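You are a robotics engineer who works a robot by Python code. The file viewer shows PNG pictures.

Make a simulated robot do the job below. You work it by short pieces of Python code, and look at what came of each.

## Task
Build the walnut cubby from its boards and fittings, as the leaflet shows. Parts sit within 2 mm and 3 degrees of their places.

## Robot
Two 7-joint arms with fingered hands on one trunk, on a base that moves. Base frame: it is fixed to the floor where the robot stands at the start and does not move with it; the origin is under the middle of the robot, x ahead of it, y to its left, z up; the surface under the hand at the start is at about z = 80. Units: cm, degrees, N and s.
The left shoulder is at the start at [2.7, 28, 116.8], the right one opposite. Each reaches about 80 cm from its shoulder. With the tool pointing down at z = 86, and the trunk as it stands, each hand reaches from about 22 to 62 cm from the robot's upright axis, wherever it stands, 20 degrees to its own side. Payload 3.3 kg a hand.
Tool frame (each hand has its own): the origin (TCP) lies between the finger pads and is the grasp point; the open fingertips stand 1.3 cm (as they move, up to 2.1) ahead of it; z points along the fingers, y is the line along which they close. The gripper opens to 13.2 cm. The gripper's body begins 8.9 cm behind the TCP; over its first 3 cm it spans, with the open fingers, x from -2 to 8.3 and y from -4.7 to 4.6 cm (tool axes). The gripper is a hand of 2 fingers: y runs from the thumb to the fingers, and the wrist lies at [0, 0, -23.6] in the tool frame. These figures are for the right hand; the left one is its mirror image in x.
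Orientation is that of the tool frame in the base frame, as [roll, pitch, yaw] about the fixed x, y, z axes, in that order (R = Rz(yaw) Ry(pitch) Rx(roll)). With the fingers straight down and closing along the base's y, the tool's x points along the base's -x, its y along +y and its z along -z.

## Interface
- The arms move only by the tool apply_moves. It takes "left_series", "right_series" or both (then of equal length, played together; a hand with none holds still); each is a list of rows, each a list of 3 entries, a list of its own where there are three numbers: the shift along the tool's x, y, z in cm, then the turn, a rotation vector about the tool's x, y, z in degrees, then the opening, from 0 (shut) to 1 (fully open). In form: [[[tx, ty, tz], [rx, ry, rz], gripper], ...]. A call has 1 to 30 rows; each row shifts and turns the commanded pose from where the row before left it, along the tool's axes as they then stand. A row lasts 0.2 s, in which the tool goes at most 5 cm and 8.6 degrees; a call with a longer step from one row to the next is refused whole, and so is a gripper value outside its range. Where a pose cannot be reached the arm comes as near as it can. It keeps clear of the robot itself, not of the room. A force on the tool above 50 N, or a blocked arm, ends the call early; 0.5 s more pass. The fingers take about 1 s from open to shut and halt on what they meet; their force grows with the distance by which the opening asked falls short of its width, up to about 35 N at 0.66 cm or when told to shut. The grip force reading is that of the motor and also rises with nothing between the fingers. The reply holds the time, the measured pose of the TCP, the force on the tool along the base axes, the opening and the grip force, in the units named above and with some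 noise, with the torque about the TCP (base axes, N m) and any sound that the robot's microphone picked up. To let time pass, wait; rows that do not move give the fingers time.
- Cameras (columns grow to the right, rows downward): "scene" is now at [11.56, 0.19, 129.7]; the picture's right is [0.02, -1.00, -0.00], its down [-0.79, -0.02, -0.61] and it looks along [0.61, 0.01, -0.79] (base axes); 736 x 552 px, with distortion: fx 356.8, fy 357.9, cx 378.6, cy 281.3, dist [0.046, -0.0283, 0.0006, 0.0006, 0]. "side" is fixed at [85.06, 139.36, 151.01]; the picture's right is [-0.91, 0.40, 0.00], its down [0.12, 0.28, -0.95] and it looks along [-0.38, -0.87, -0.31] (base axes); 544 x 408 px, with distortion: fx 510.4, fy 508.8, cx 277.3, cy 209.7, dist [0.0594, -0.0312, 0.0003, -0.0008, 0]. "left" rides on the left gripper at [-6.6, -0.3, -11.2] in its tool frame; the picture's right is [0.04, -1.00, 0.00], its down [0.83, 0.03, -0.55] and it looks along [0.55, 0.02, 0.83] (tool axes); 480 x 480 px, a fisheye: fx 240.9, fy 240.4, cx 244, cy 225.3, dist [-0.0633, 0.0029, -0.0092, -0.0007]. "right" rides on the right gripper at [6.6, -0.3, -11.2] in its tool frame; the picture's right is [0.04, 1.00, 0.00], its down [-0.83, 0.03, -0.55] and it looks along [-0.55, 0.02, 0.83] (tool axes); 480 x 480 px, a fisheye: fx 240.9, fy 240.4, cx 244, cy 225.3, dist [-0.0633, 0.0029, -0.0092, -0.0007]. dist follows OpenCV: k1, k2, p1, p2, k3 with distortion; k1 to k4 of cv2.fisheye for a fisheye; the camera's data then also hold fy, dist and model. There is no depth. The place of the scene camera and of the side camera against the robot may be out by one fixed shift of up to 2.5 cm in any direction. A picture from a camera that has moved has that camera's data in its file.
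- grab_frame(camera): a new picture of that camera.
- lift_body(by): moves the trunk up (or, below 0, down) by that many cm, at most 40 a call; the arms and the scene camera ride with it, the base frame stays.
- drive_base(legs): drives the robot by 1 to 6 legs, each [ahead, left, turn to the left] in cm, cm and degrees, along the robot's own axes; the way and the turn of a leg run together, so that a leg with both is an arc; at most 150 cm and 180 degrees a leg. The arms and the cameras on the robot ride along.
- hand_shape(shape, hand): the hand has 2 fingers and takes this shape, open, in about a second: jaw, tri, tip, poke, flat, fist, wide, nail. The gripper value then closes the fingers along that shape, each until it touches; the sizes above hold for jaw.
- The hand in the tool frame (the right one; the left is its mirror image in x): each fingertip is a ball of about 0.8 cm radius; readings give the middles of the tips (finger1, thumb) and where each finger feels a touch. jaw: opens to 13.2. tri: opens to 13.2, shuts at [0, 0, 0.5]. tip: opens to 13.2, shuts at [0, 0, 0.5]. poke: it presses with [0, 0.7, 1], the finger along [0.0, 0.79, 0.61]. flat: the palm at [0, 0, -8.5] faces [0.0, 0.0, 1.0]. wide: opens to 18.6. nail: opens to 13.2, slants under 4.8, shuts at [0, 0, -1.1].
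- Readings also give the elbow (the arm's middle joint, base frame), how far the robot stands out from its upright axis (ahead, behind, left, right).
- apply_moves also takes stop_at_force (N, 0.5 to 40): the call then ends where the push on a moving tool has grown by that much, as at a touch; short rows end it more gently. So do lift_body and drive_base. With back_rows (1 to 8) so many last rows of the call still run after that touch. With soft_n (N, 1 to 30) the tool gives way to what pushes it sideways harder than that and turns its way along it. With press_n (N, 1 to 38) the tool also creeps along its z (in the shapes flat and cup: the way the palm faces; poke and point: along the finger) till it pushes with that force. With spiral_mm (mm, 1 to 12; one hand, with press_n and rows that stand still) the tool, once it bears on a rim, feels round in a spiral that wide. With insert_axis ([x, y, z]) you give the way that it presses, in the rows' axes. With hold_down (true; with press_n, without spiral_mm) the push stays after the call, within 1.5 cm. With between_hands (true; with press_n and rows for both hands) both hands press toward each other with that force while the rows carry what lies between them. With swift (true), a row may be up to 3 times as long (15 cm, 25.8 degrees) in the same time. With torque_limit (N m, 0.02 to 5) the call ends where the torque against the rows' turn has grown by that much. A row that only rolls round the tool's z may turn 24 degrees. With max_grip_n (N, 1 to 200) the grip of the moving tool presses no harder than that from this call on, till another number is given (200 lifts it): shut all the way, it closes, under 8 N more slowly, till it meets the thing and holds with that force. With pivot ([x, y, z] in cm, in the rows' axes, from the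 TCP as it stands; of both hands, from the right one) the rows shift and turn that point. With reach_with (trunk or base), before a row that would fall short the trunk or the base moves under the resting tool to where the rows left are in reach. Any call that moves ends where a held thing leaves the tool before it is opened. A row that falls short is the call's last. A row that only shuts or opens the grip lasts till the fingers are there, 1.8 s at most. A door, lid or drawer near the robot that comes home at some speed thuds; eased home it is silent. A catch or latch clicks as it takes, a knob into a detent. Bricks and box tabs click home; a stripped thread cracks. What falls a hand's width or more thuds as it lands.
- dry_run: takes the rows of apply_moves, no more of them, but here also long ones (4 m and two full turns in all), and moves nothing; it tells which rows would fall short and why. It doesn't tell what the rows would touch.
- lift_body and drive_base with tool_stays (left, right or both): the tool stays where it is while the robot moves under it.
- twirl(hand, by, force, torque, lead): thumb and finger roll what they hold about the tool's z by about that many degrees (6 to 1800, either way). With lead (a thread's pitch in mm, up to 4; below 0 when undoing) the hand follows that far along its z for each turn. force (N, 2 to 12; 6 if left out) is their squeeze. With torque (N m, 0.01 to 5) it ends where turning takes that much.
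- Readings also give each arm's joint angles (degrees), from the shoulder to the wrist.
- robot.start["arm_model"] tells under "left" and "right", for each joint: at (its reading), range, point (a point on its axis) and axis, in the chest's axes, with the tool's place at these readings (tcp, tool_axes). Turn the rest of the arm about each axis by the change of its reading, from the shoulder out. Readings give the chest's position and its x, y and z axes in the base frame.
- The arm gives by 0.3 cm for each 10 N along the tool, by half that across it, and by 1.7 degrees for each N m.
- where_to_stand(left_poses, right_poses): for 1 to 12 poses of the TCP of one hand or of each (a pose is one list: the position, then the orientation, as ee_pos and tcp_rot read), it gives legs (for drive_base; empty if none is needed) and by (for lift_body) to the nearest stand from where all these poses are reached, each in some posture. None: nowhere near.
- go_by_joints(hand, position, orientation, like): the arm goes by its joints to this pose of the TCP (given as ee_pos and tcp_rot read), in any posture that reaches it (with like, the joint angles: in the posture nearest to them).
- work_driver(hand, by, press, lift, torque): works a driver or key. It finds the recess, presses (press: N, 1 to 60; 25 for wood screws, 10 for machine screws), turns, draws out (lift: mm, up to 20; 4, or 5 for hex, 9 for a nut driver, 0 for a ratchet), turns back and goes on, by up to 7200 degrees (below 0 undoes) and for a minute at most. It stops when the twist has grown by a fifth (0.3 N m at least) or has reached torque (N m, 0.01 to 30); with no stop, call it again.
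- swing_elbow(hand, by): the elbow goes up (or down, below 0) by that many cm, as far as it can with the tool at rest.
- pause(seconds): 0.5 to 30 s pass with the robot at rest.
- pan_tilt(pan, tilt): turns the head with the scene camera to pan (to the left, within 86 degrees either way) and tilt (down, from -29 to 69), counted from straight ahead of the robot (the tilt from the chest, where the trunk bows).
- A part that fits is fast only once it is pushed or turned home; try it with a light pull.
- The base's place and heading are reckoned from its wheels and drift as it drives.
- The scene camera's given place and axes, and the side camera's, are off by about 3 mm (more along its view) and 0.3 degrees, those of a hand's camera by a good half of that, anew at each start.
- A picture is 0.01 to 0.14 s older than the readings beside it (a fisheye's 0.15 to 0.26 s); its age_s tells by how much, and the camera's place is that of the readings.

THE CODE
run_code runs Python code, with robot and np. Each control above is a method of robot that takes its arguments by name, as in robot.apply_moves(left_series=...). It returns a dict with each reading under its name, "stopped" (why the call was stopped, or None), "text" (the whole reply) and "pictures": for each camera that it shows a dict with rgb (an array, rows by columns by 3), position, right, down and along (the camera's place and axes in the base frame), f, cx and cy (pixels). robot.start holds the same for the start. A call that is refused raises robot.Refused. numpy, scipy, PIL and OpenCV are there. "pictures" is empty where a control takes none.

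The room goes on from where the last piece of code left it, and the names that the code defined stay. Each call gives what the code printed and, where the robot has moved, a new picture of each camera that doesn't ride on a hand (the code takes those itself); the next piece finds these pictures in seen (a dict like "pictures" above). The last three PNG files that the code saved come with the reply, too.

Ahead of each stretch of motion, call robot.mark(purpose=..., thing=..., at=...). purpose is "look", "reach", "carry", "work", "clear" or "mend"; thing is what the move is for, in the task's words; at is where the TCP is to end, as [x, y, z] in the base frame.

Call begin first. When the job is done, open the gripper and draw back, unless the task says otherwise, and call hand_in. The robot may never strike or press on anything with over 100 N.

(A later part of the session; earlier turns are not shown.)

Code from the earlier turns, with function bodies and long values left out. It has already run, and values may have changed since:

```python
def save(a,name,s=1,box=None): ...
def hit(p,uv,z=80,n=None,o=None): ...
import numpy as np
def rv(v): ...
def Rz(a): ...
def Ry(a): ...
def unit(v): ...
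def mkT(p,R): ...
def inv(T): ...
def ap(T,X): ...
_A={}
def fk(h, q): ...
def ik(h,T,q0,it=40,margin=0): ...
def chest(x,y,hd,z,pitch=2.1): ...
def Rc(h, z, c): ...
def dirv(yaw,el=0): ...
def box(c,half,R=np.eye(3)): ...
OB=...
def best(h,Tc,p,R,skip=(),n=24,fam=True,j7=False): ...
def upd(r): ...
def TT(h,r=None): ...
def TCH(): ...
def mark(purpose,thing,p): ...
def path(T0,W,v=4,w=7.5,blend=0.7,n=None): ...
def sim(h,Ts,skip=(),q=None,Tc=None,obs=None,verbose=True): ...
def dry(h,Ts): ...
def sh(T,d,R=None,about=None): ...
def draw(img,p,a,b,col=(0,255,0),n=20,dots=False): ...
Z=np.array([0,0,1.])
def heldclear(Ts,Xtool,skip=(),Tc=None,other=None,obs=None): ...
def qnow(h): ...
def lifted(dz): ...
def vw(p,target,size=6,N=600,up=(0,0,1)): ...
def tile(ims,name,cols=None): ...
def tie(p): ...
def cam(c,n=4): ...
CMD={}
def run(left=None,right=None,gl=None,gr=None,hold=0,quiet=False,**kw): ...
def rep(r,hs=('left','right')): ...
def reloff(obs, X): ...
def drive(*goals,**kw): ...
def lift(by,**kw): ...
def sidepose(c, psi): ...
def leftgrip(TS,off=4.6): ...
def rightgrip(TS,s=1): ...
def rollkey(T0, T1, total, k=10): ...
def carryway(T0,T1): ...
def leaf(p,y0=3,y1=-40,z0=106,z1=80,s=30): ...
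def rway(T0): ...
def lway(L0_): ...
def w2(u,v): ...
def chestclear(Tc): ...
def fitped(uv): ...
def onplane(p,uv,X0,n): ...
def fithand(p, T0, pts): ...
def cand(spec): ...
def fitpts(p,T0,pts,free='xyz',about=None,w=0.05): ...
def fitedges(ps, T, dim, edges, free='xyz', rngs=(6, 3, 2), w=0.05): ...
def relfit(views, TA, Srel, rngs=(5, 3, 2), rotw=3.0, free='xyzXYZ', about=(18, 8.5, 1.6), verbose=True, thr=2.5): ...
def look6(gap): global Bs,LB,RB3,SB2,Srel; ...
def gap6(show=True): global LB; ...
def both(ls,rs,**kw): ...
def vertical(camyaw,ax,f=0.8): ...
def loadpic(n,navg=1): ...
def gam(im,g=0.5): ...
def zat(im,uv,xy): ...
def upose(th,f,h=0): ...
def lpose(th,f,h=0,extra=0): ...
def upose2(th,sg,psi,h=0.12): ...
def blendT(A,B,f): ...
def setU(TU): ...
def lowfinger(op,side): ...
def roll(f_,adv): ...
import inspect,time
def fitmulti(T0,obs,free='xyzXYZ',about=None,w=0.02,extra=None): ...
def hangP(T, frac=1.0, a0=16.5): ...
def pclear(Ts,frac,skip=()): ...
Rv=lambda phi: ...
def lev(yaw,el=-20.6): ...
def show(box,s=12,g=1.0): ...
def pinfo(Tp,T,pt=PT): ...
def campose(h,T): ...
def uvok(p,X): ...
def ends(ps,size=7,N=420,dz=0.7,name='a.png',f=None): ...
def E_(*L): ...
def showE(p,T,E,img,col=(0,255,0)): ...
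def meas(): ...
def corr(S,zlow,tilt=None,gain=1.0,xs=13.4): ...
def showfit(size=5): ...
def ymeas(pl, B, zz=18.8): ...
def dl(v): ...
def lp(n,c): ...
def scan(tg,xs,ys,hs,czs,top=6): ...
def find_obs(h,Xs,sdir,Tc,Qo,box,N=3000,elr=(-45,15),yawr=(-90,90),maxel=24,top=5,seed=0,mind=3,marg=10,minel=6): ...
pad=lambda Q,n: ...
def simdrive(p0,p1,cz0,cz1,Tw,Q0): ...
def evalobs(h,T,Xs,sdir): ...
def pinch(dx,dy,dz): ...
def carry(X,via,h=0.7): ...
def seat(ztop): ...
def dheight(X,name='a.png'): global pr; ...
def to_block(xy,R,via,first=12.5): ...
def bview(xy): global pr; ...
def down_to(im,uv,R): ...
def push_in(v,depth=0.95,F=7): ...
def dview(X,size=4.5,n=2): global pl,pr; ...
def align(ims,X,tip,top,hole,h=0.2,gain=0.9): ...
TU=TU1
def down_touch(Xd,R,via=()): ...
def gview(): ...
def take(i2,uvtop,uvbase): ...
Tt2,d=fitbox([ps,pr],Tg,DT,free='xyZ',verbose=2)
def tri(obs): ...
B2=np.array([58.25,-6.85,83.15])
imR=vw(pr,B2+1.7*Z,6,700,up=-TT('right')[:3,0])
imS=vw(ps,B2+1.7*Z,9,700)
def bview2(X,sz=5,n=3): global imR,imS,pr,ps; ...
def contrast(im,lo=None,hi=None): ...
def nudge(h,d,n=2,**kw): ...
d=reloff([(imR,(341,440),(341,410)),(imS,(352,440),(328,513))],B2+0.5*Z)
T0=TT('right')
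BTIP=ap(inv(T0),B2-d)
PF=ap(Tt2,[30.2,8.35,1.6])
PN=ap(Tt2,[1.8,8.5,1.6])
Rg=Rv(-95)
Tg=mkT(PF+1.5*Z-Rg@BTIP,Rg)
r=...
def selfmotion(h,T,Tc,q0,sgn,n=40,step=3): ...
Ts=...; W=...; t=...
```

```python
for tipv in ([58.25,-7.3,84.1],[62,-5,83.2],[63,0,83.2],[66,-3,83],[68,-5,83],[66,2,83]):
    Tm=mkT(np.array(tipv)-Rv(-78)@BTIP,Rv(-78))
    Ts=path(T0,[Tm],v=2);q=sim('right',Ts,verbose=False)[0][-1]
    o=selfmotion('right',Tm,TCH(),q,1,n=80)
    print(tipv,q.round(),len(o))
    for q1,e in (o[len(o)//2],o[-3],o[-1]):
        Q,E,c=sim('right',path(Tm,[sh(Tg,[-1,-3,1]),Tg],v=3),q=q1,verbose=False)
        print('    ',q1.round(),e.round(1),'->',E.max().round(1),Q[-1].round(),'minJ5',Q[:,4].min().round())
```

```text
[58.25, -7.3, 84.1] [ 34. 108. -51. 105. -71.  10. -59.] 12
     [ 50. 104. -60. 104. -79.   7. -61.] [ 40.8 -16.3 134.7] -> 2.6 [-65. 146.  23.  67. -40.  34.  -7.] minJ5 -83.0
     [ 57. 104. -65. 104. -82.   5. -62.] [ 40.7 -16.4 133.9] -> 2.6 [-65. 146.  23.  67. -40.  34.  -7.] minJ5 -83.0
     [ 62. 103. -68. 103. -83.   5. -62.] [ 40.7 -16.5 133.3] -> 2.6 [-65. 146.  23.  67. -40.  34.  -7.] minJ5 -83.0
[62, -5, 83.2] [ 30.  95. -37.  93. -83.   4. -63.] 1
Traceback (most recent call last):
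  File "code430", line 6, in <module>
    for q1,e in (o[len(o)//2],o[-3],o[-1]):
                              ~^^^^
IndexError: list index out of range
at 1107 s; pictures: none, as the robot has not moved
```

```python
Wf=[mkT([62,0,101.3],Rv(-80)),sh(Tg,[-1,-2,1.5]),Tg];Tsf=path(T0,Wf,v=3,w=6,blend=0.6)
for dz in (6,9,12):
    Tc=lifted(dz);q0=sim('right',[T0]*2,Tc=Tc,verbose=False)[0][-1]
    o=[(q0,ap(Tc,fk('right',q0)[2][0,3]))]+selfmotion('right',T0,Tc,q0,1,n=60)
    print('dz',dz,best('right',Tc,Tg[:3,3]-[0,0,2],Tg[:3,:3],skip=('drv',),j7=True)[:2])
    for q1,e in o[::6]:
        Q,E,c=sim('right',Tsf,q=q1,Tc=Tc,verbose=False,skip=('drv',))
        print('    ',q1.round(),e.round(1),'->',E.max().round(1),Q[-1].round(),'minJ5',Q[:,4].min().round(),'minJ3',Q[:,2].min().round())
```

```text
dz 6 (np.float64(1.4558912163874038), array([  71.95,   25.64,   -8.64,    3.46,  -50.25,  -69.08, -110.39]))
     [ 33. 103. -61. 101. -60.   6. -64.] [ 42.3 -15.3 140.6] -> 0.0 [  87.   21. -146.   22.  -57.   49.  -28.] minJ5 -83.0 minJ3 -146.0
     [ 47. 101. -71. 100. -65.   4. -66.] [ 41.9 -15.7 139.3] -> 0.0 [  87.   21. -146.   22.  -57.   49.  -28.] minJ5 -83.0 minJ3 -146.0
     [ 61. 101. -81. 100. -69.   2. -67.] [ 41.6 -16.1 138.2] -> 0.0 [  87.   21. -146.   22.  -57.   49.  -28.] minJ5 -83.0 minJ3 -146.0
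     [ 75. 100. -92.  99. -72.   1. -69.] [ 41.3 -16.3 137.1] -> 0.0 [  87.   21. -146.   22.  -57.   49.  -28.] minJ5 -83.0 minJ3 -146.0
     [  89.  101. -102.   98.  -76.   -1.  -70.] [ 41.1 -16.4 135.9] -> 0.0 [  87.   21. -146.   22.  -57.   49.  -28.] minJ5 -79.0 minJ3 -146.0
     [ 103.  102. -113.   97.  -80.   -3.  -71.] [ 40.9 -16.5 134.7] -> 0.0 [  87.   21. -146.   22.  -57.   49.  -28.] minJ5 -80.0 minJ3 -146.0
dz 9 (np.float64(3.3800843549387327), array([  67.2 ,   24.18,   -3.94,    5.38,  -39.09,  -69.52, -120.49]))
     [ 33.  99. -66.  98. -56.   4. -65.] [ 43.1 -14.9 142. ] -> 0.3 [  81.   19. -146.   16.  -53.   51.  -27.] minJ5 -83.0 minJ3 -146.0
     [ 47.  99. -77.  98. -59.   3. -67.] [ 42.7 -15.3 141.1] -> 0.3 [  81.   19. -146.   16.  -53.   51.  -27.] minJ5 -83.0 minJ3 -146.0
     [ 60.  98. -88.  97. -62.   1. -68.] [ 42.4 -15.5 140.3] -> 0.3 [  81.   19. -146.   16.  -53.   51.  -27.] minJ5 -82.0 minJ3 -146.0
     [ 74.  98. -99.  97. -65.  -0. -69.] [ 42.1 -15.8 139.5] -> 0.3 [  81.   19. -146.   16.  -53.   51.  -27.] minJ5 -77.0 minJ3 -146.0
     [  88.   99. -110.   96.  -68.   -1.  -70.] [ 41.8 -15.9 138.6] -> 0.3 [  81.   19. -146.   16.  -53.   51.  -27.] minJ5 -72.0 minJ3 -146.0
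     [ 102.  100. -120.   95.  -71.   -3.  -72.] [ 41.5 -16.1 137.6] -> 0.3 [  81.   19. -146.   16.  -53.   51.  -27.] minJ5 -71.0 minJ3 -146.0
     [ 116.  102. -130.   94.  -76.   -6.  -73.] [ 41.1 -16.2 136.3] -> 0.3 [  85.   21. -146.   24.  -50.   47.  -23.] minJ5 -75.0 minJ3 -146.0
     [ 130.  105. -138.   93.  -81.   -9.  -75.] [ 40.7 -16.1 134.4] -> 0.3 [  85.   21. -146.   24.  -50.   47.  -23.] minJ5 -80.0 minJ3 -146.0
dz 12 (np.float64(8.381680985700681), array([  61.05,   21.24,    4.23,   10.38,  -20.7 ,  -72.  , -137.71]))
     [ 33.  96. -70.  95. -52.   2. -66.] [ 43.8 -14.4 143.2] -> 1.2 [  77.   18. -146.   14.  -47.   51.  -23.] minJ5 -83.0 minJ3 -146.0
     [ 46.  95. -82.  94. -54.   2. -67.] [ 43.5 -14.6 142.7] -> 1.2 [  77.   18. -146.   14.  -47.   51.  -23.] minJ5 -80.0 minJ3 -146.0
     [ 60.  95. -94.  94. -56.   1. -68.] [ 43.3 -14.8 142.3] -> 1.2 [  77.   18. -146.   14.  -47.   51.  -23.] minJ5 -76.0 minJ3 -146.0
     [  73.   95. -105.   94.  -57.    0.  -69.] [ 43.1 -15.  141.8] -> 1.2 [  77.   18. -146.   14.  -47.   51.  -23.] minJ5 -71.0 minJ3 -146.0
     [  87.   96. -117.   93.  -59.   -1.  -70.] [ 42.8 -15.2 141.3] -> 1.2 [  77.   18. -146.   14.  -47.   51.  -23.] minJ5 -65.0 minJ3 -146.0
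     [ 101.   97. -128.   93.  -62.   -2.  -71.] [ 42.5 -15.4 140.6] -> 1.2 [  77.   18. -146.   14.  -47.   51.  -23.] minJ5 -62.0 minJ3 -146.0
     [ 114.   99. -138.   92.  -65.   -4.  -73.] [ 42.1 -15.6 139.6] -> 1.2 [  77.   18. -146.   14.  -47.   51.  -23.] minJ5 -64.0 minJ3 -146.0
     [ 129.  102. -147.   91.  -71.   -7.  -75.] [ 41.4 -15.7 137.9] -> 1.2 [  77.   18. -146.   14.  -47.   51.  -23.] minJ5 -66.0 minJ3 -146.0
at 1107 s; pictures: none, as the robot has not moved
```

```python
ok=[]
for az in range(0,360,45):
  for tx in (15,28):
    axv=np.array([np.cos(np.radians(az)),np.sin(np.radians(az)),0])
    Rm=rv(axv*tx)@Rv(-80)
    W=[mkT(np.array([62.5,-6.5,84.2])-Rm@BTIP,Rm),mkT(np.array([67,6,83.6])-Rm@BTIP,Rm),sh(Tg,[-0.5,-2,0.7]),Tg]
    Ts=path(T0,W,v=3,w=6,blend=0.5);Q,E,c=sim('right',Ts,skip=('drv',),verbose=False)
    if E.max()<0.5:
        t=dry('right',Ts).split('\n')[0];print(az,tx,len(Ts),Q[-1].round(),c.min().round(1),t[:80])
```

```text
0 15 16 [  95.   20. -145.   23.  -68.   50.  -36.] 4.4 every row is in reach
270 15 16 [  95.   20. -145.   22.  -68.   50.  -36.] 4.4 every row is in reach
270 28 19 [  95.   20. -145.   23.  -68.   50.  -36.] 1.4 every row is in reach
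315 15 17 [  95.   20. -145.   23.  -68.   50.  -36.] 4.4 every row is in reach
315 28 20 [  95.   20. -145.   22.  -68.   50.  -36.] 4.4 every row is in reach
at 1107 s; pictures: scene, side
```

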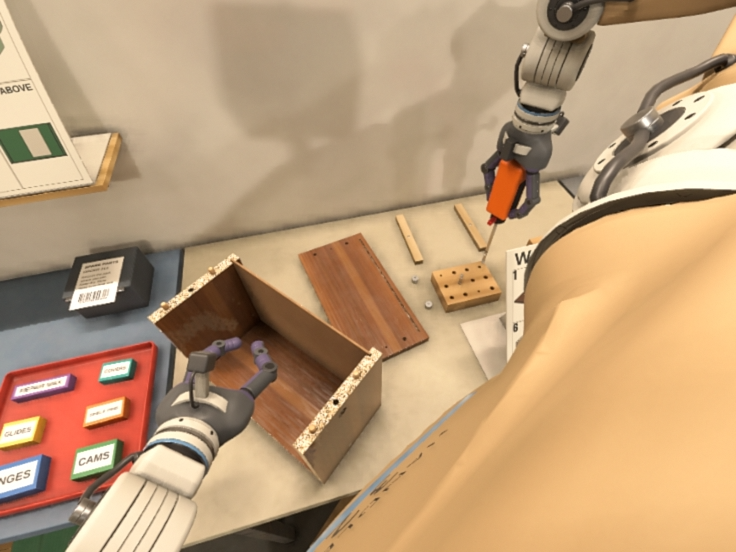

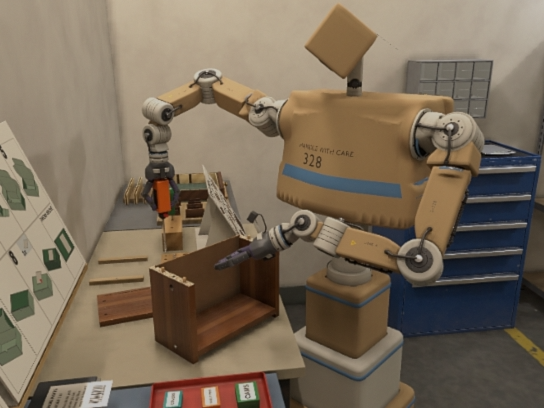

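```python
axv=np.array([np.cos(np.radians(315)),np.sin(np.radians(315)),0]);Rm=rv(axv*17)@Rv(-80)
W=[mkT(np.array([62.5,-6.5,84.4])-Rm@BTIP,Rm),mkT(np.array([67,6,84.0])-Rm@BTIP,Rm),sh(Tg,[-0.5,-2,0.9]),Tg]
Ts=path(T0,W,v=2.5,w=4,blend=0.6);Q,E,c=sim('right',Ts,skip=('drv',));heldclear(Ts,np.array([BTIP,[0,0,9]]),skip=('drv','bolt2'));t=dry('right',Ts+[sh(Tg,[0,0,-3])]).split('\n')[0];print(t)
if 'short' not in t:
    mark("carry","bolt",Tg[:3,3]);r=run(right=Ts,hold=2)
    bview2(PF+0.8*Z,sz=6,n=4)
    tile([contrast(imR),contrast(imS)],'a.png')
```

```text
sim right n 21 err 0.0@12 clear 4.4 wall@20 margin 1 j5@12 qend [  95.   21. -145.   23.  -68.   50.  -36.]
held {'table': (3.1, 20), 'block': (0.8, 1), 'top': (1.5, 20), 'cam1': (5.9, 9)}
every row is in reach
t 1112.3 stopped: None chest z 130.7 {'left_mean force': [0.44, 0.19, -0.12], 'right_mean force': [0.25, 0.33, -3.06], 'right_touch': [[-0.1, 2.21, 0.38], [0.12, -2.05, 0.32]]}
  right p [74.77 23.94 99.62] z [-0.002, 0.002, -1.0] y [-0.996, 0.089, 0.002] F [ 0.3  1.  -2.3] M [-0.03  0.03 -0.03] open 4.08 gf 35.4 tips [[-0.04, 2.59, 0.4], [-0.03, -2.59, 0.31]] q [95, 22, -141, 22, -71, 46, -40]
at 1112 s; pictures: scene, side, a.png
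```

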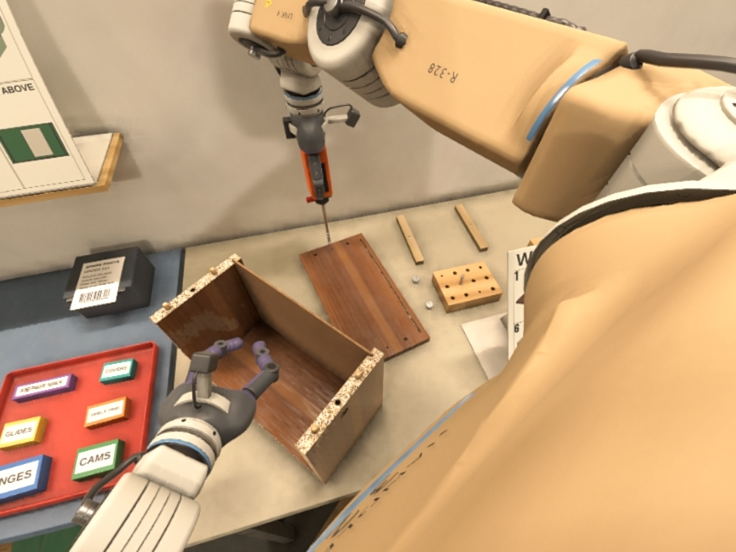

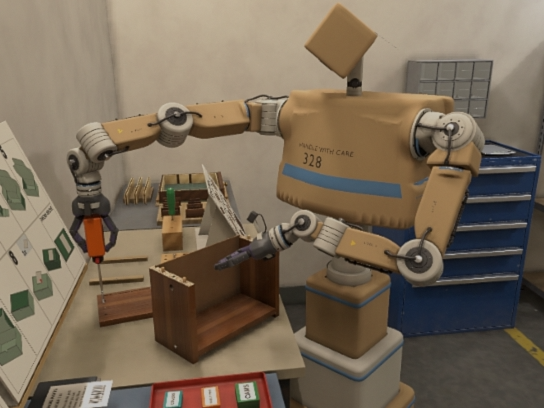

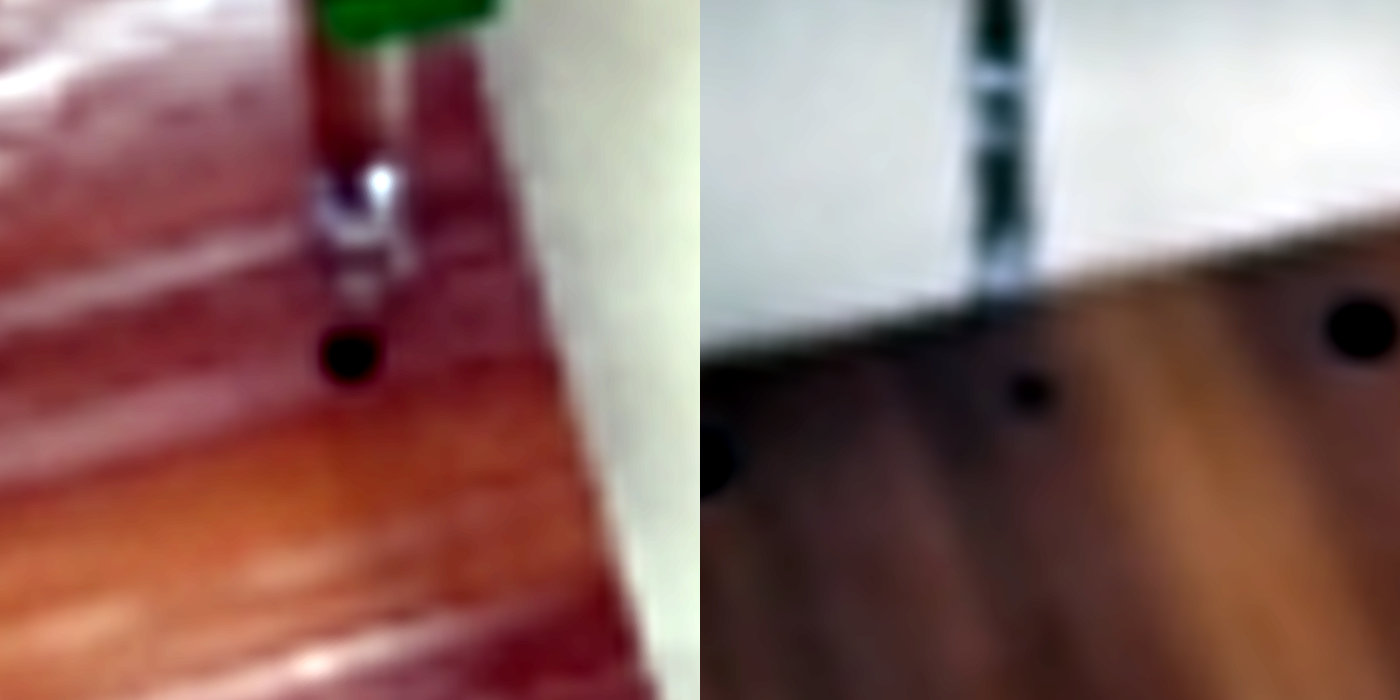

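```python
T=TT('right')
for dx in (0.5,1.0,1.5,2.5): print(dx,dry('right',path(T,[sh(T,[dx,0.3*dx,-3])],v=1)).split('\n')[0][:150])
tile([gam(imR,0.7),gam(imS,0.7)],'a.png')
d=reloff([(imR,(360,298),(351,355)),(imS,(303,303),(328,390))],PF+0.5*Z)
sd=cam('side',6);i2=vw(sd,PF+6*Z,22,800);draw(i2['rgb'],i2,PF+[-1.0,0,0],PF+[-1.0,0,16],dots=True);save(i2,'b.png')
```

```text
0.5 every row is in reach
1.0 right hand would fall short: row 3, 5 (row 3: joint 3 at its end (1 is at the shoulder); short by 0.5 cm and 0.0 degrees; another posture of the arm r
1.5 right hand would fall short: row 3, 4 (row 3: joint 3 at its end (1 is at the shoulder); short by 0.9 cm and 0.0 degrees; another posture of the arm r
2.5 right hand would fall short: row 2, 3, 4, 5 (row 2: joint 3 at its end (1 is at the shoulder); short by 0.4 cm and 0.0 degrees; another posture of the
offset [-0.14 -0.25 -1.32] res [-0.01  0.03 -0.02 -0.01]
at 1112 s; pictures: scene, side, a.png, b.png
```

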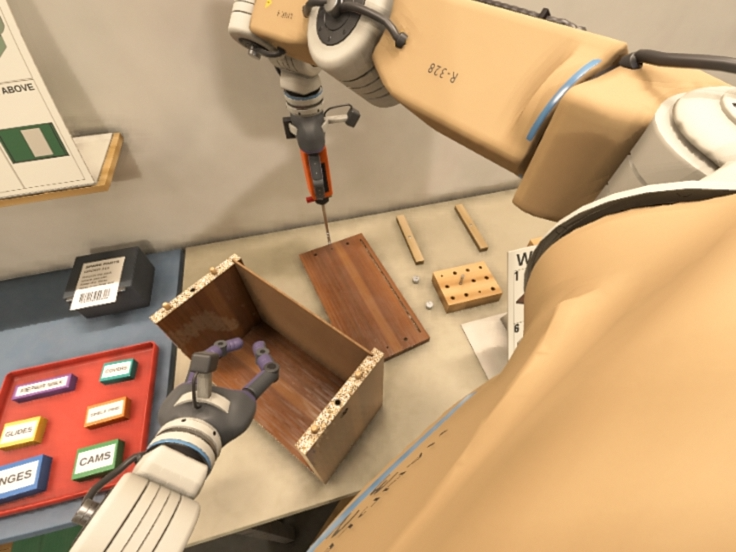

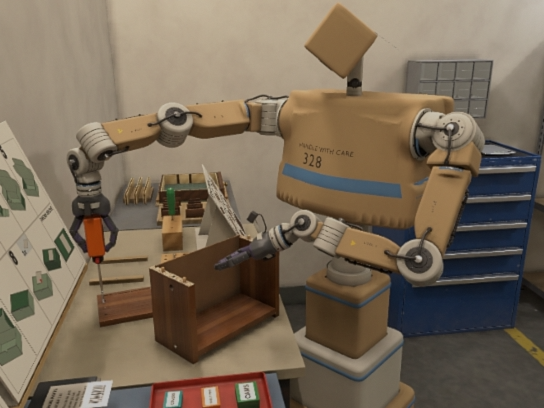

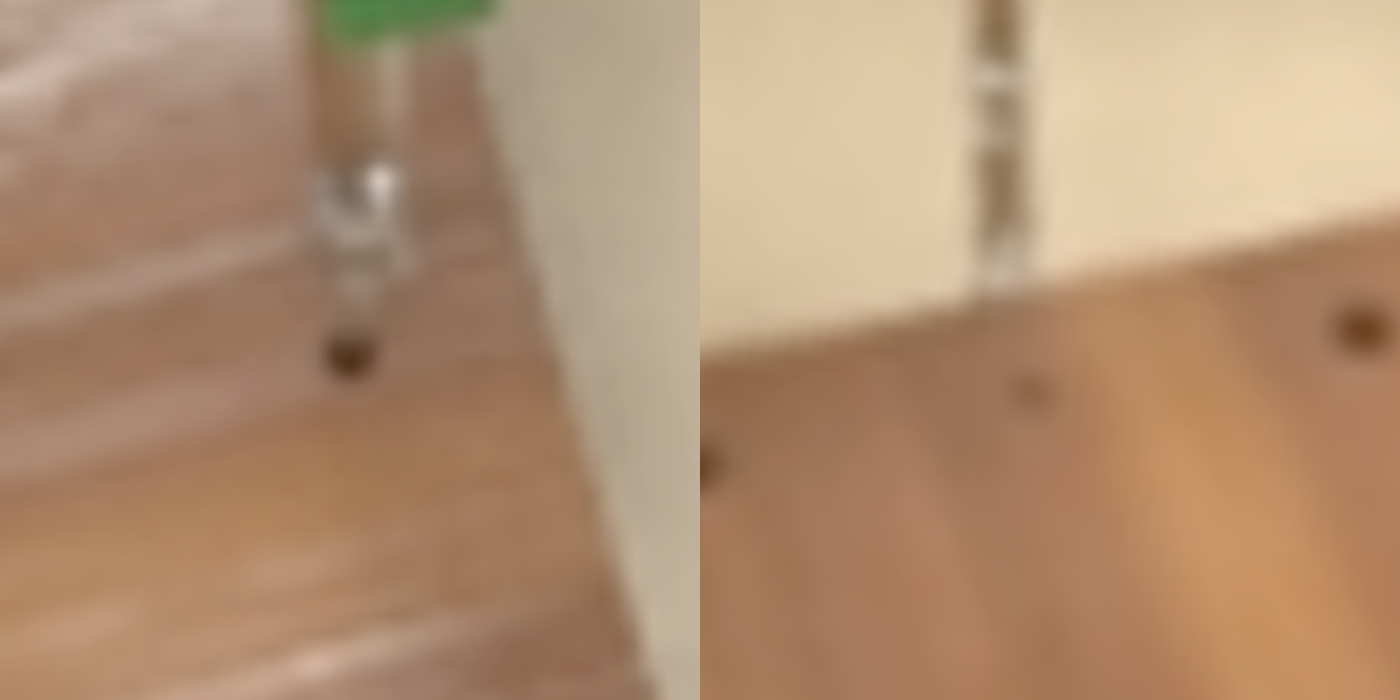

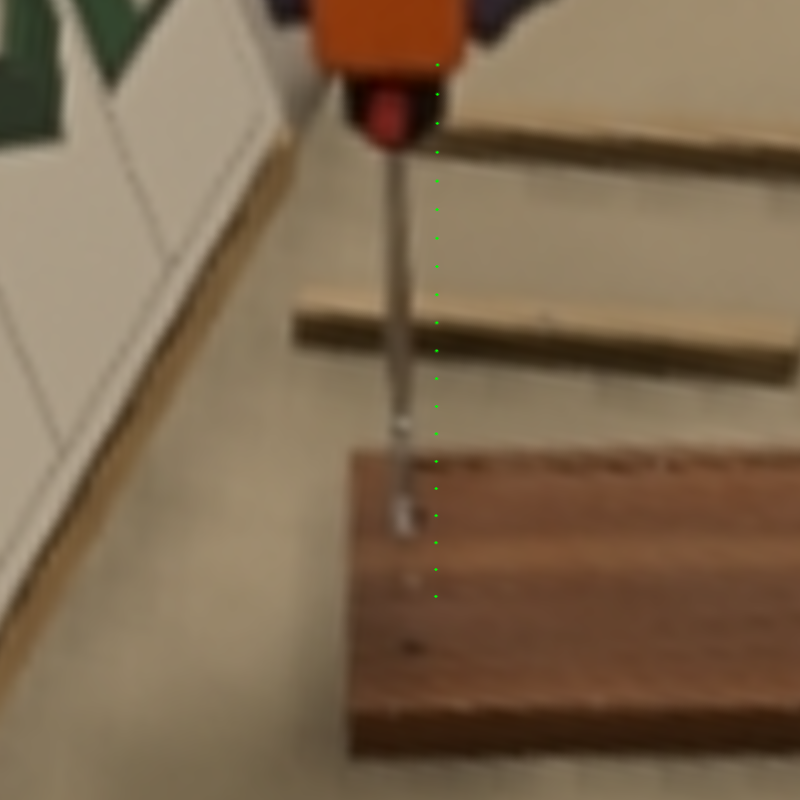

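```python
T=TT('right');BTIP=ap(inv(T),hit(imR,(351,355),81.6)-d);print(BTIP)
Xt=ap(T,BTIP);up=unit([0.023,0.026,1]);Rc_=rv(np.degrees(np.cross(up,Z)))
Tn=sh(T,[-0.14,-0.25,-0.82],Rc_,about=Xt)
r=run(right=path(T,[Tn],n=4),hold=2,quiet=True);print(ap(TT('right'),BTIP)-Xt,qnow('right'))
bview2(PF+0.4*Z,sz=4,n=6);sd=cam('side',8);imD=vw(sd,PF+0.4*Z+[-0.3,0,0],7,700)
tile([gam(imR,0.7),gam(imS,0.7),gam(imD,0.6)],'a.png')
```

```text
[ 0.48  0.25 16.7 ]
[-0.54 -0.48 -0.84] [  98.7   34.5 -123.4   43.5  -71.9   25.2  -35.1]
at 1114 s; pictures: scene, side
```

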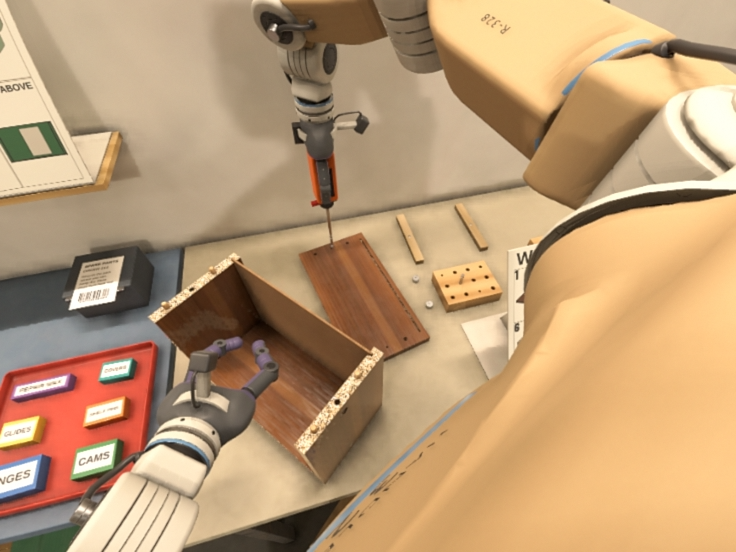

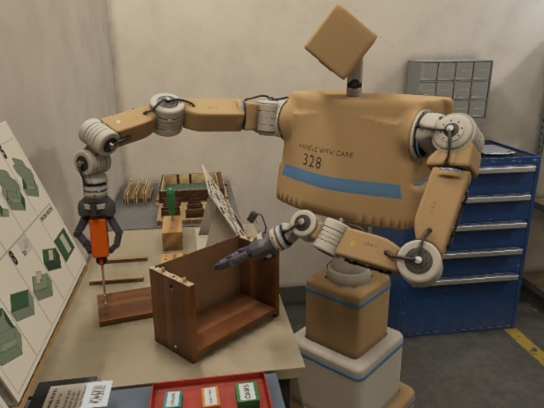

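```python
bview2(PF+0.4*Z,sz=4,n=6)
tile([gam(imR,0.7),gam(imS,0.7)],'a.png');save(gam(imD,0.6),'b.png')
```

```text
at 1114 s; pictures: a.png, b.png
```

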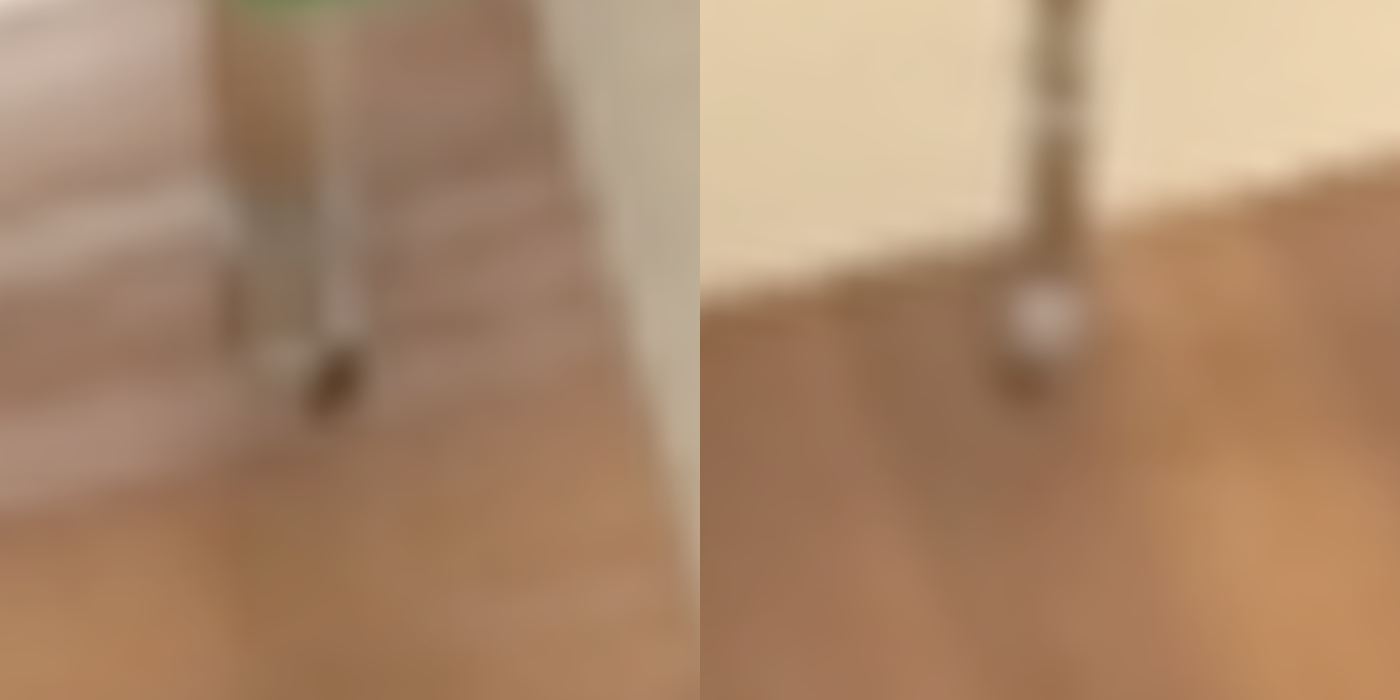

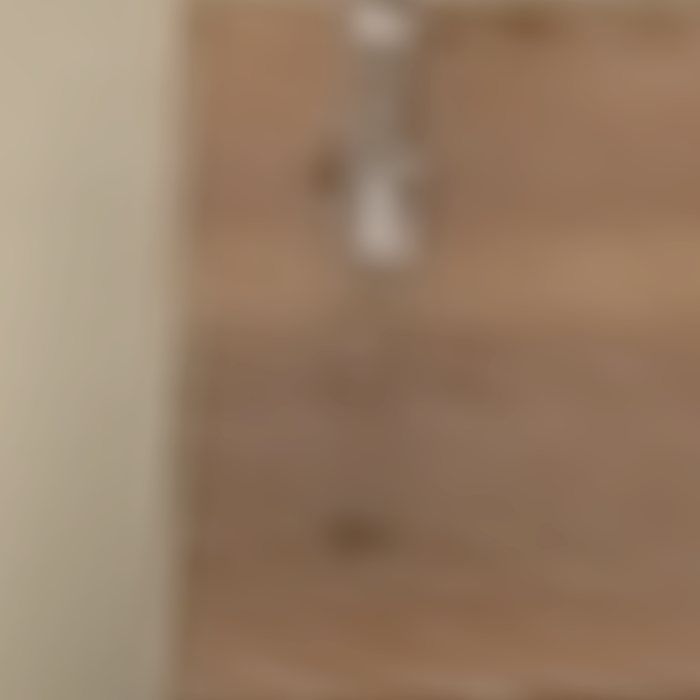

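```python
d=reloff([(imR,(283,385),(333,382)),(imS,(347,350),(323,383))],PF+0.3*Z)
nudge('right',[0.25,0.14,0.0],n=2)
bview2(PF+0.4*Z,sz=4,n=6)
tile([gam(imR,0.7),gam(imS,0.7)],'a.png')
```

```text
offset [ 0.31  0.18 -0.72] res [-0.  0. -0. -0.]
moved [0.34 0.18 0.  ] F [ 0.1 -0.1 -3.3] None
at 1115 s; pictures: scene, side, a.png
```

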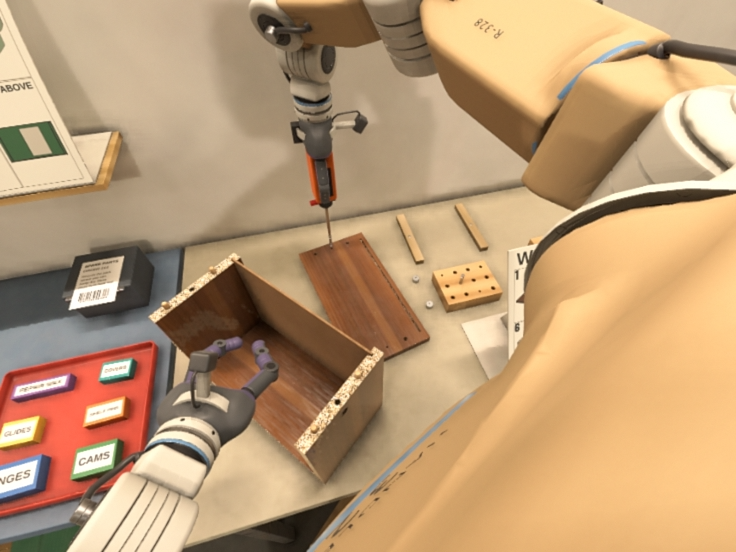

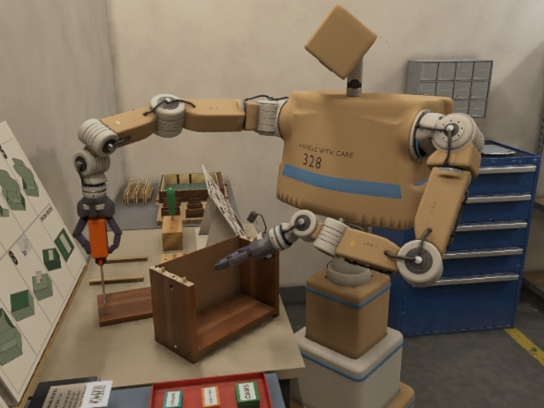

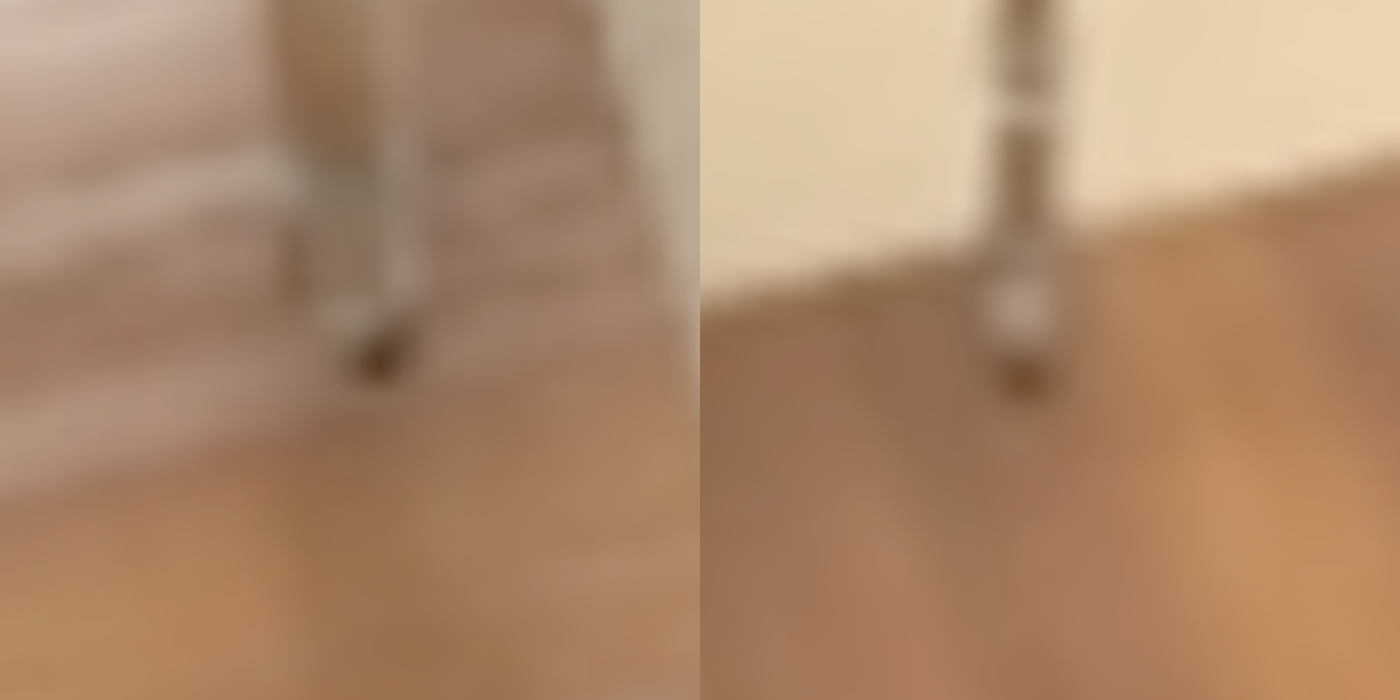

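```python
nudge('right',[0.06,0.0,-0.2],n=1)
T0=TT('right');mark("work","bolt",T0[:3,3]+[0,0,-1.3])
r=upd(robot.work_driver(hand='right',by=7200,press=25,lift=15));CMD.clear();rep(r,'right');print(TT('right')[:3,3]-T0[:3,3])
bview2(PF+1.8*Z,sz=8,n=4);sd=cam('side',6);imD=vw(sd,PF+3*Z+[-0.3,0,0],14,700)
tile([gam(imR,0.7),gam(imS,0.7)],'a.png');save(gam(imD,0.6),'b.png')
```

```text
moved [-0.02 -0.06 -0.2 ] F [-0.4  0.1 -3.6] None
t 1139.4 stopped: the driver has come to a stand: the screw is home, or wants a harder push chest z 130.52 {'right_touch': [[-0.09, 2.24, 0.37], [0.12, -2.17, 0.34]], 'turned': 0.0}
  right p [74.19 22.73 97.32] z [0.036, 0.052, -0.998] y [-0.998, 0.057, -0.033] F [-0.6  0.5 -4.1] M [-0.01  0.05  0.  ] open 4.05 gf 35.0 tips [[0.04, 2.67, 0.34], [0.0, -2.44, 0.25]] q [96, 36, -121, 45, -69, 23, -37]
[ 0.06 -0.43 -1.27]
at 1139 s; pictures: scene, side, a.png, b.png
```

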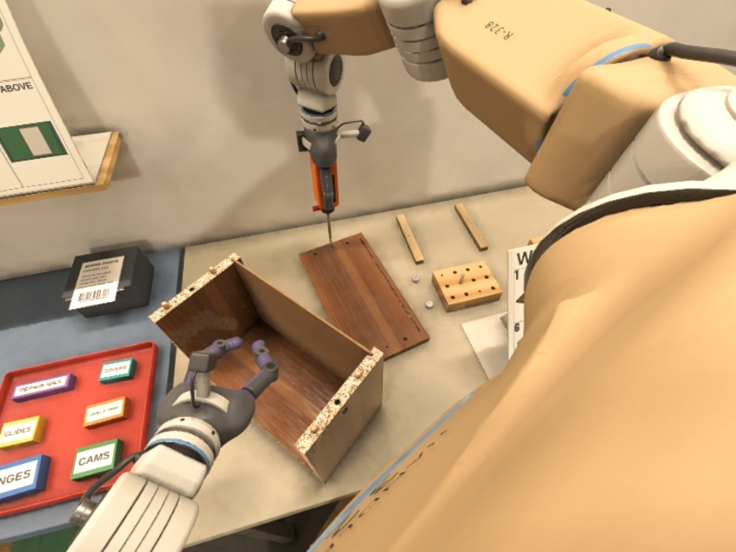

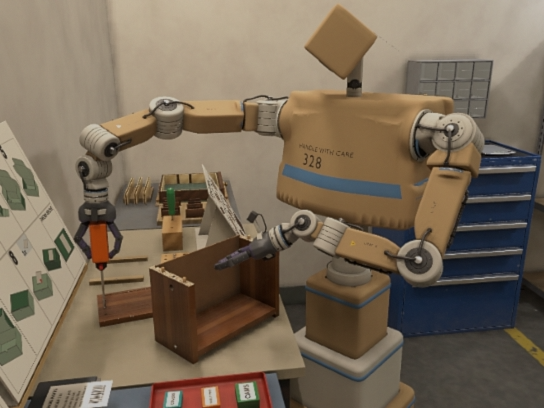

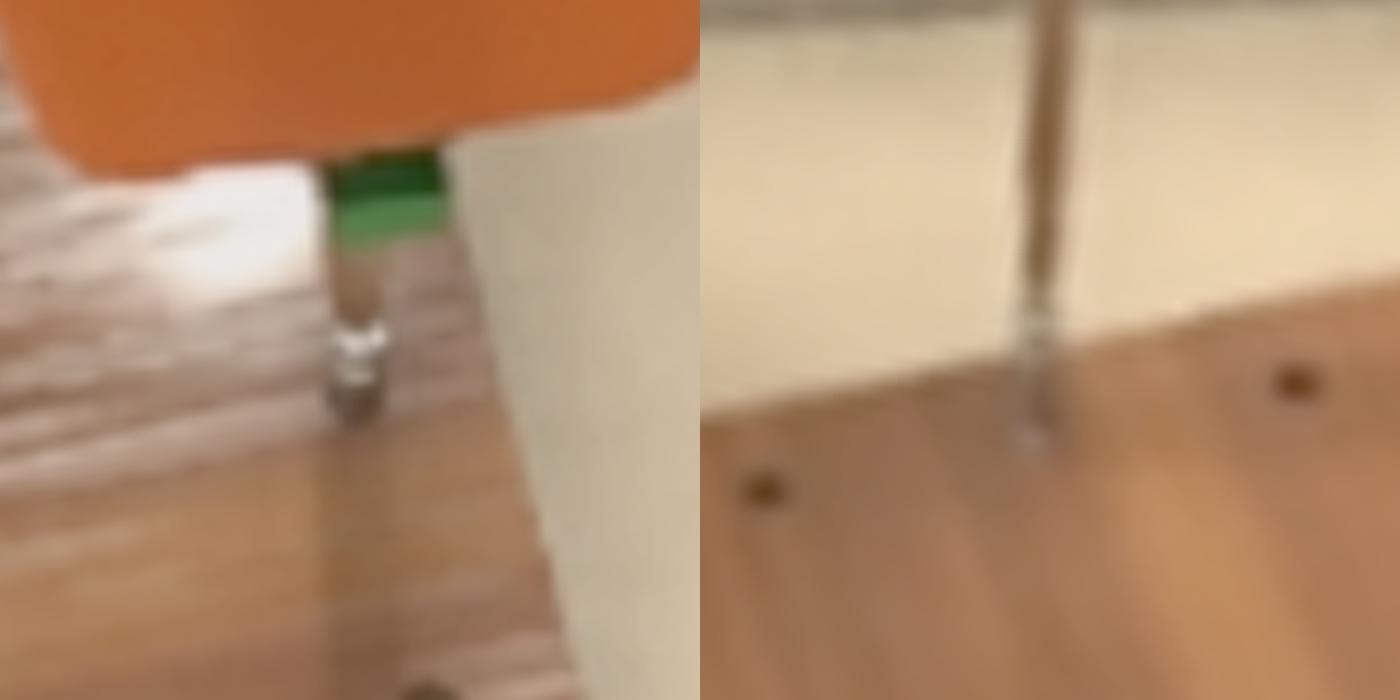

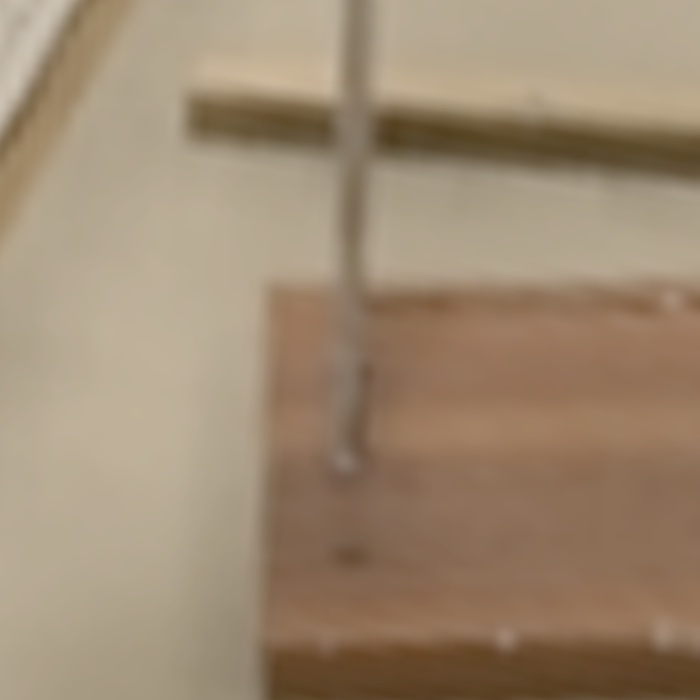

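```python
OB['boltF']=box(PF+1.4*Z,[0.35,0.35,1.4]);OB.pop('bolt2',None)
exb,eyb=Tt2[:3,0],Tt2[:3,1];exU,eyU=TU[:3,0],TU[:3,1]
def tilt_board(a): return sh(Tt2,[0,0,0],rv(eyb*a),about=ap(Tt2,[32,8,0]))   # near end up
print(ap(tilt_board(12),[0,8,0]))
L1=mkT(PN+2.5*Z,Rc('left',-Z,-eyb));L2=tilt_board(12.5)@inv(Tt2)@L1
Tb=tilt_board(12.5)
def rpinch(Tb,camside=-1,extra=10,yb=5.5,depth=3.0,yaw=11):
    Rb=Tb[:3,:3];z=Rb@Rz(yaw)@Ry(extra)@[1,0,0];return mkT(ap(Tb,[depth,yb,0.8])-0.4*z,Rc('right',z,camside*Rb[:,1]))
Ttop=mkT(ap(TU,[29.4,0,20.4]),TU[:3,:3]@Ry(180));print('top final corners',ap(Ttop,[[0,0,1.6],[32,16,1.6]]).round(1))
Lg_b=mkT([16,16-8.9,0.8],np.eye(3))
def lgrip(Tb,s): return mkT(ap(Tb,[16,16-8.9,0.8]),Rc('left',-Tb[:3,1],s*Tb[:3,0]))
# hanging board: x_b down, y_b=eyU, z_b (underside)=exU
def hang(p): 
    R=np.c_[-Z,eyU,exU];return mkT(np.array(p)-R@[16,8,0.8],R)
print(np.linalg.det(hang([0,0,0])[:3,:3]))
Hb=hang([55,22,109])
K=[('right','B1',mkT([55.3,-0.8,99],Rv(-80))),('right','near',mkT(PN+16.5*Z,Rv(-80))),('right','hold',mkT([55.7,-23.6,93.5],Rv(-5))),('right','hold+',mkT([55.7,-23.6,104],Rv(-5))),
   ('left','L1',L1),('left','L2',L2),('right','R1-',rpinch(Tb,-1)),('right','R1+',rpinch(Tb,1)),('right','H-',Hb@inv(Tb)@rpinch(Tb,-1)),('right','H+',Hb@inv(Tb)@rpinch(Tb,1)),
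   ('left','G+',lgrip(Hb,1)),('left','G-',lgrip(Hb,-1)),('left','F+',lgrip(Ttop,1)),('left','F-',lgrip(Ttop,-1))]
print([k[1] for k in K])
for bp in [(3.4,22,0),(3.4,18,0),(6.6,18,0),(6.6,20,5),(3,20,8),(0,18,5),(6.6,15,8)]:
  for cz in (125,131):
    Tc=chest(*bp,cz);print(bp,cz,[int(best(h,Tc,T[:3,3],T[:3,:3],skip=('drv','top','green'),j7=True)[0]) for h,n,T in K])
```

```text
[45.32 17.67 86.65]
top final corners [[ 61.5  41.  100. ]
 [ 26.3  34.4 100. ]]
0.9999999999999998
['B1', 'near', 'hold', 'hold+', 'L1', 'L2', 'R1-', 'R1+', 'H-', 'H+', 'G+', 'G-', 'F+', 'F-']
(3.4, 22, 0) 125 [14, 11, 1, -1, -2, -3, 11, 9, -6, -7, 0, 22, 22, 22]
(3.4, 22, 0) 131 [16, 11, 2, 0, -2, -3, 11, 9, -5, -7, 0, 22, 22, 22]
(3.4, 18, 0) 125 [14, 1, 4, 0, 0, -1, 8, 8, -8, -8, 0, 22, 22, 22]
(3.4, 18, 0) 131 [16, 0, 1, 0, 0, -2, 11, 9, -7, -7, 0, 22, 22, 22]
(6.6, 18, 0) 125 [17, 7, 15, 5, 4, 0, 2, 1, -6, -6, 0, 22, 22, 22]
(6.6, 18, 0) 131 [20, 6, 14, 13, 0, -1, 10, 9, -5, -5, 0, 22, 22, 22]
(6.6, 20, 5) 125 [17, 17, 13, 6, -1, -3, 2, 1, -4, -3, 0, 22, 22, 22]
(6.6, 20, 5) 131 [20, 16, 17, 12, -3, -3, 11, 9, -3, -4, 0, 22, 22, 22]
(3, 20, 8) 125 [17, 18, 10, 4, -4, -5, 6, 6, -5, -6, 0, 22, 22, 22]
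(3, 20, 8) 131 [17, 18, 9, 9, -4, -6, 11, 9, -3, -6, 0, 22, 22, 22]
(0, 18, 5) 125 [8, 5, 1, 0, -3, -4, 11, 9, -7, -9, 0, 22, 22, 22]
(0, 18, 5) 131 [11, 4, 3, 0, -4, -5, 11, 9, -6, -9, 0, 22, 22, 22]
(6.6, 15, 8) 125 [17, 12, 16, 8, 0, -2, -1, -1, -5, -5, 0, 22, 22, 22]
(6.6, 15, 8) 131 [20, 12, 15, 13, 0, -2, 7, 7, -5, -5, 0, 22, 22, 22]
at 1139 s; pictures: none, as the robot has not moved
```

```python
def sc(h,Tc,T,skip=('drv','top','green','boltF')): return best(h,Tc,T[:3,3],T[:3,:3],skip=skip,j7=True)[0]
a=17;Tb=tilt_board(a)
def Lposes(a,follow=0.0,lean=0,az=150,phi=-80):
    R=rv(np.cross(Z,dirv(az,0))*lean)@Rc('left',-Z,dirv(phi,0));Xn=PN+2.0*Z
    L1=mkT(Xn-0.45*R[:,2],R);X2=ap(tilt_board(a)@inv(Tt2),Xn);R2=rv(eyb*a*follow)@R
    return L1,mkT(X2-0.45*R2[:,2],R2)
t0=time.time()
for bp in [(3.4,20,0),(3.4,16,-5),(6.6,16,-5),(3.4,12,0),(6.6,12,0),(3.4,20,-10),(6.6,20,-10),(0,16,-10),(6.6,22,-15)]:
  for cz in (128,136):
    Tc=chest(*bp,cz);o=[]
    for lean in (0,10):
        o.append([int(sc('left',Tc,T)) for T in Lposes(a,0,lean)])
    o.append([int(sc('right',Tc,rpinch(Tb,s,extra=e))) for s in (-1,1) for e in (0,6)])
    o.append([int(sc('left',Tc,lgrip(Ttop,-1))),int(sc('left',Tc,lgrip(Ttop,1)))])
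    o.append([int(sc(h,Tc,T)) for h,n,T in K[:4]])
    print(bp,cz,o)
print(time.time()-t0)
```

```text
(3.4, 20, 0) 128 [[0, -1], [8, 8], [11, 10, 9, 8], [22, 22], [15, 7, 0, 0]]
(3.4, 20, 0) 136 [[-2, -1], [4, 6], [11, 10, 9, 8], [22, 22], [15, 4, 7, 1]]
(3.4, 16, -5) 128 [[7, 5], [8, 3], [11, 10, 9, 8], [22, 22], [0, -3, 4, -2]]
(3.4, 16, -5) 136 [[4, 8], [10, 10], [11, 10, 9, 8], [22, 22], [4, -4, 0, 2]]
(6.6, 16, -5) 128 [[5, 1], [8, 8], [7, 5, 4, 5], [22, 22], [16, -1, 13, 8]]
(6.6, 16, -5) 136 [[13, 7], [10, 6], [9, 10, 6, 8], [22, 22], [13, -1, 4, 14]]
(3.4, 12, 0) 128 [[11, 9], [10, 3], [9, 8, 9, 6], [22, 22], [8, -3, 14, 9]]
(3.4, 12, 0) 136 [[4, 7], [10, 12], [8, 10, 3, 8], [22, 22], [7, -4, 11, 15]]
(6.6, 12, 0) 128 [[6, 3], [6, 3], [4, 4, 2, 3], [22, 22], [17, -1, 18, 10]]
(6.6, 12, 0) 136 [[13, 7], [10, 8], [3, 8, 0, 5], [22, 22], [18, -3, 19, 18]]
(3.4, 20, -10) 128 [[8, 2], [8, 7], [11, 10, 9, 8], [22, 22], [5, -3, -1, 0]]
(3.4, 20, -10) 136 [[5, 8], [10, 9], [11, 10, 9, 8], [22, 22], [4, -3, -3, -1]]
(6.6, 20, -10) 128 [[5, 5], [10, 12], [11, 10, 9, 8], [22, 22], [8, -1, 5, -2]]
(6.6, 20, -10) 136 [[12, 6], [10, 10], [11, 10, 9, 8], [22, 22], [6, -1, 0, 2]]
(0, 16, -10) 128 [[12, 8], [10, 3], [11, 10, 9, 8], [22, 22], [-2, -6, -3, -2]]
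(0, 16, -10) 136 [[5, 11], [10, 11], [9, 10, 6, 8], [22, 22], [-3, -6, -5, -3]]
(6.6, 22, -15) 128 [[11, 9], [10, 19], [11, 10, 9, 8], [21, 21], [5, -1, -1, 0]]
(6.6, 22, -15) 136 [[14, 6], [10, 14], [11, 10, 9, 8], [22, 22], [4, -3, -3, 0]]
11.674272537231445
at 1139 s; pictures: none, as the robot has not moved
```

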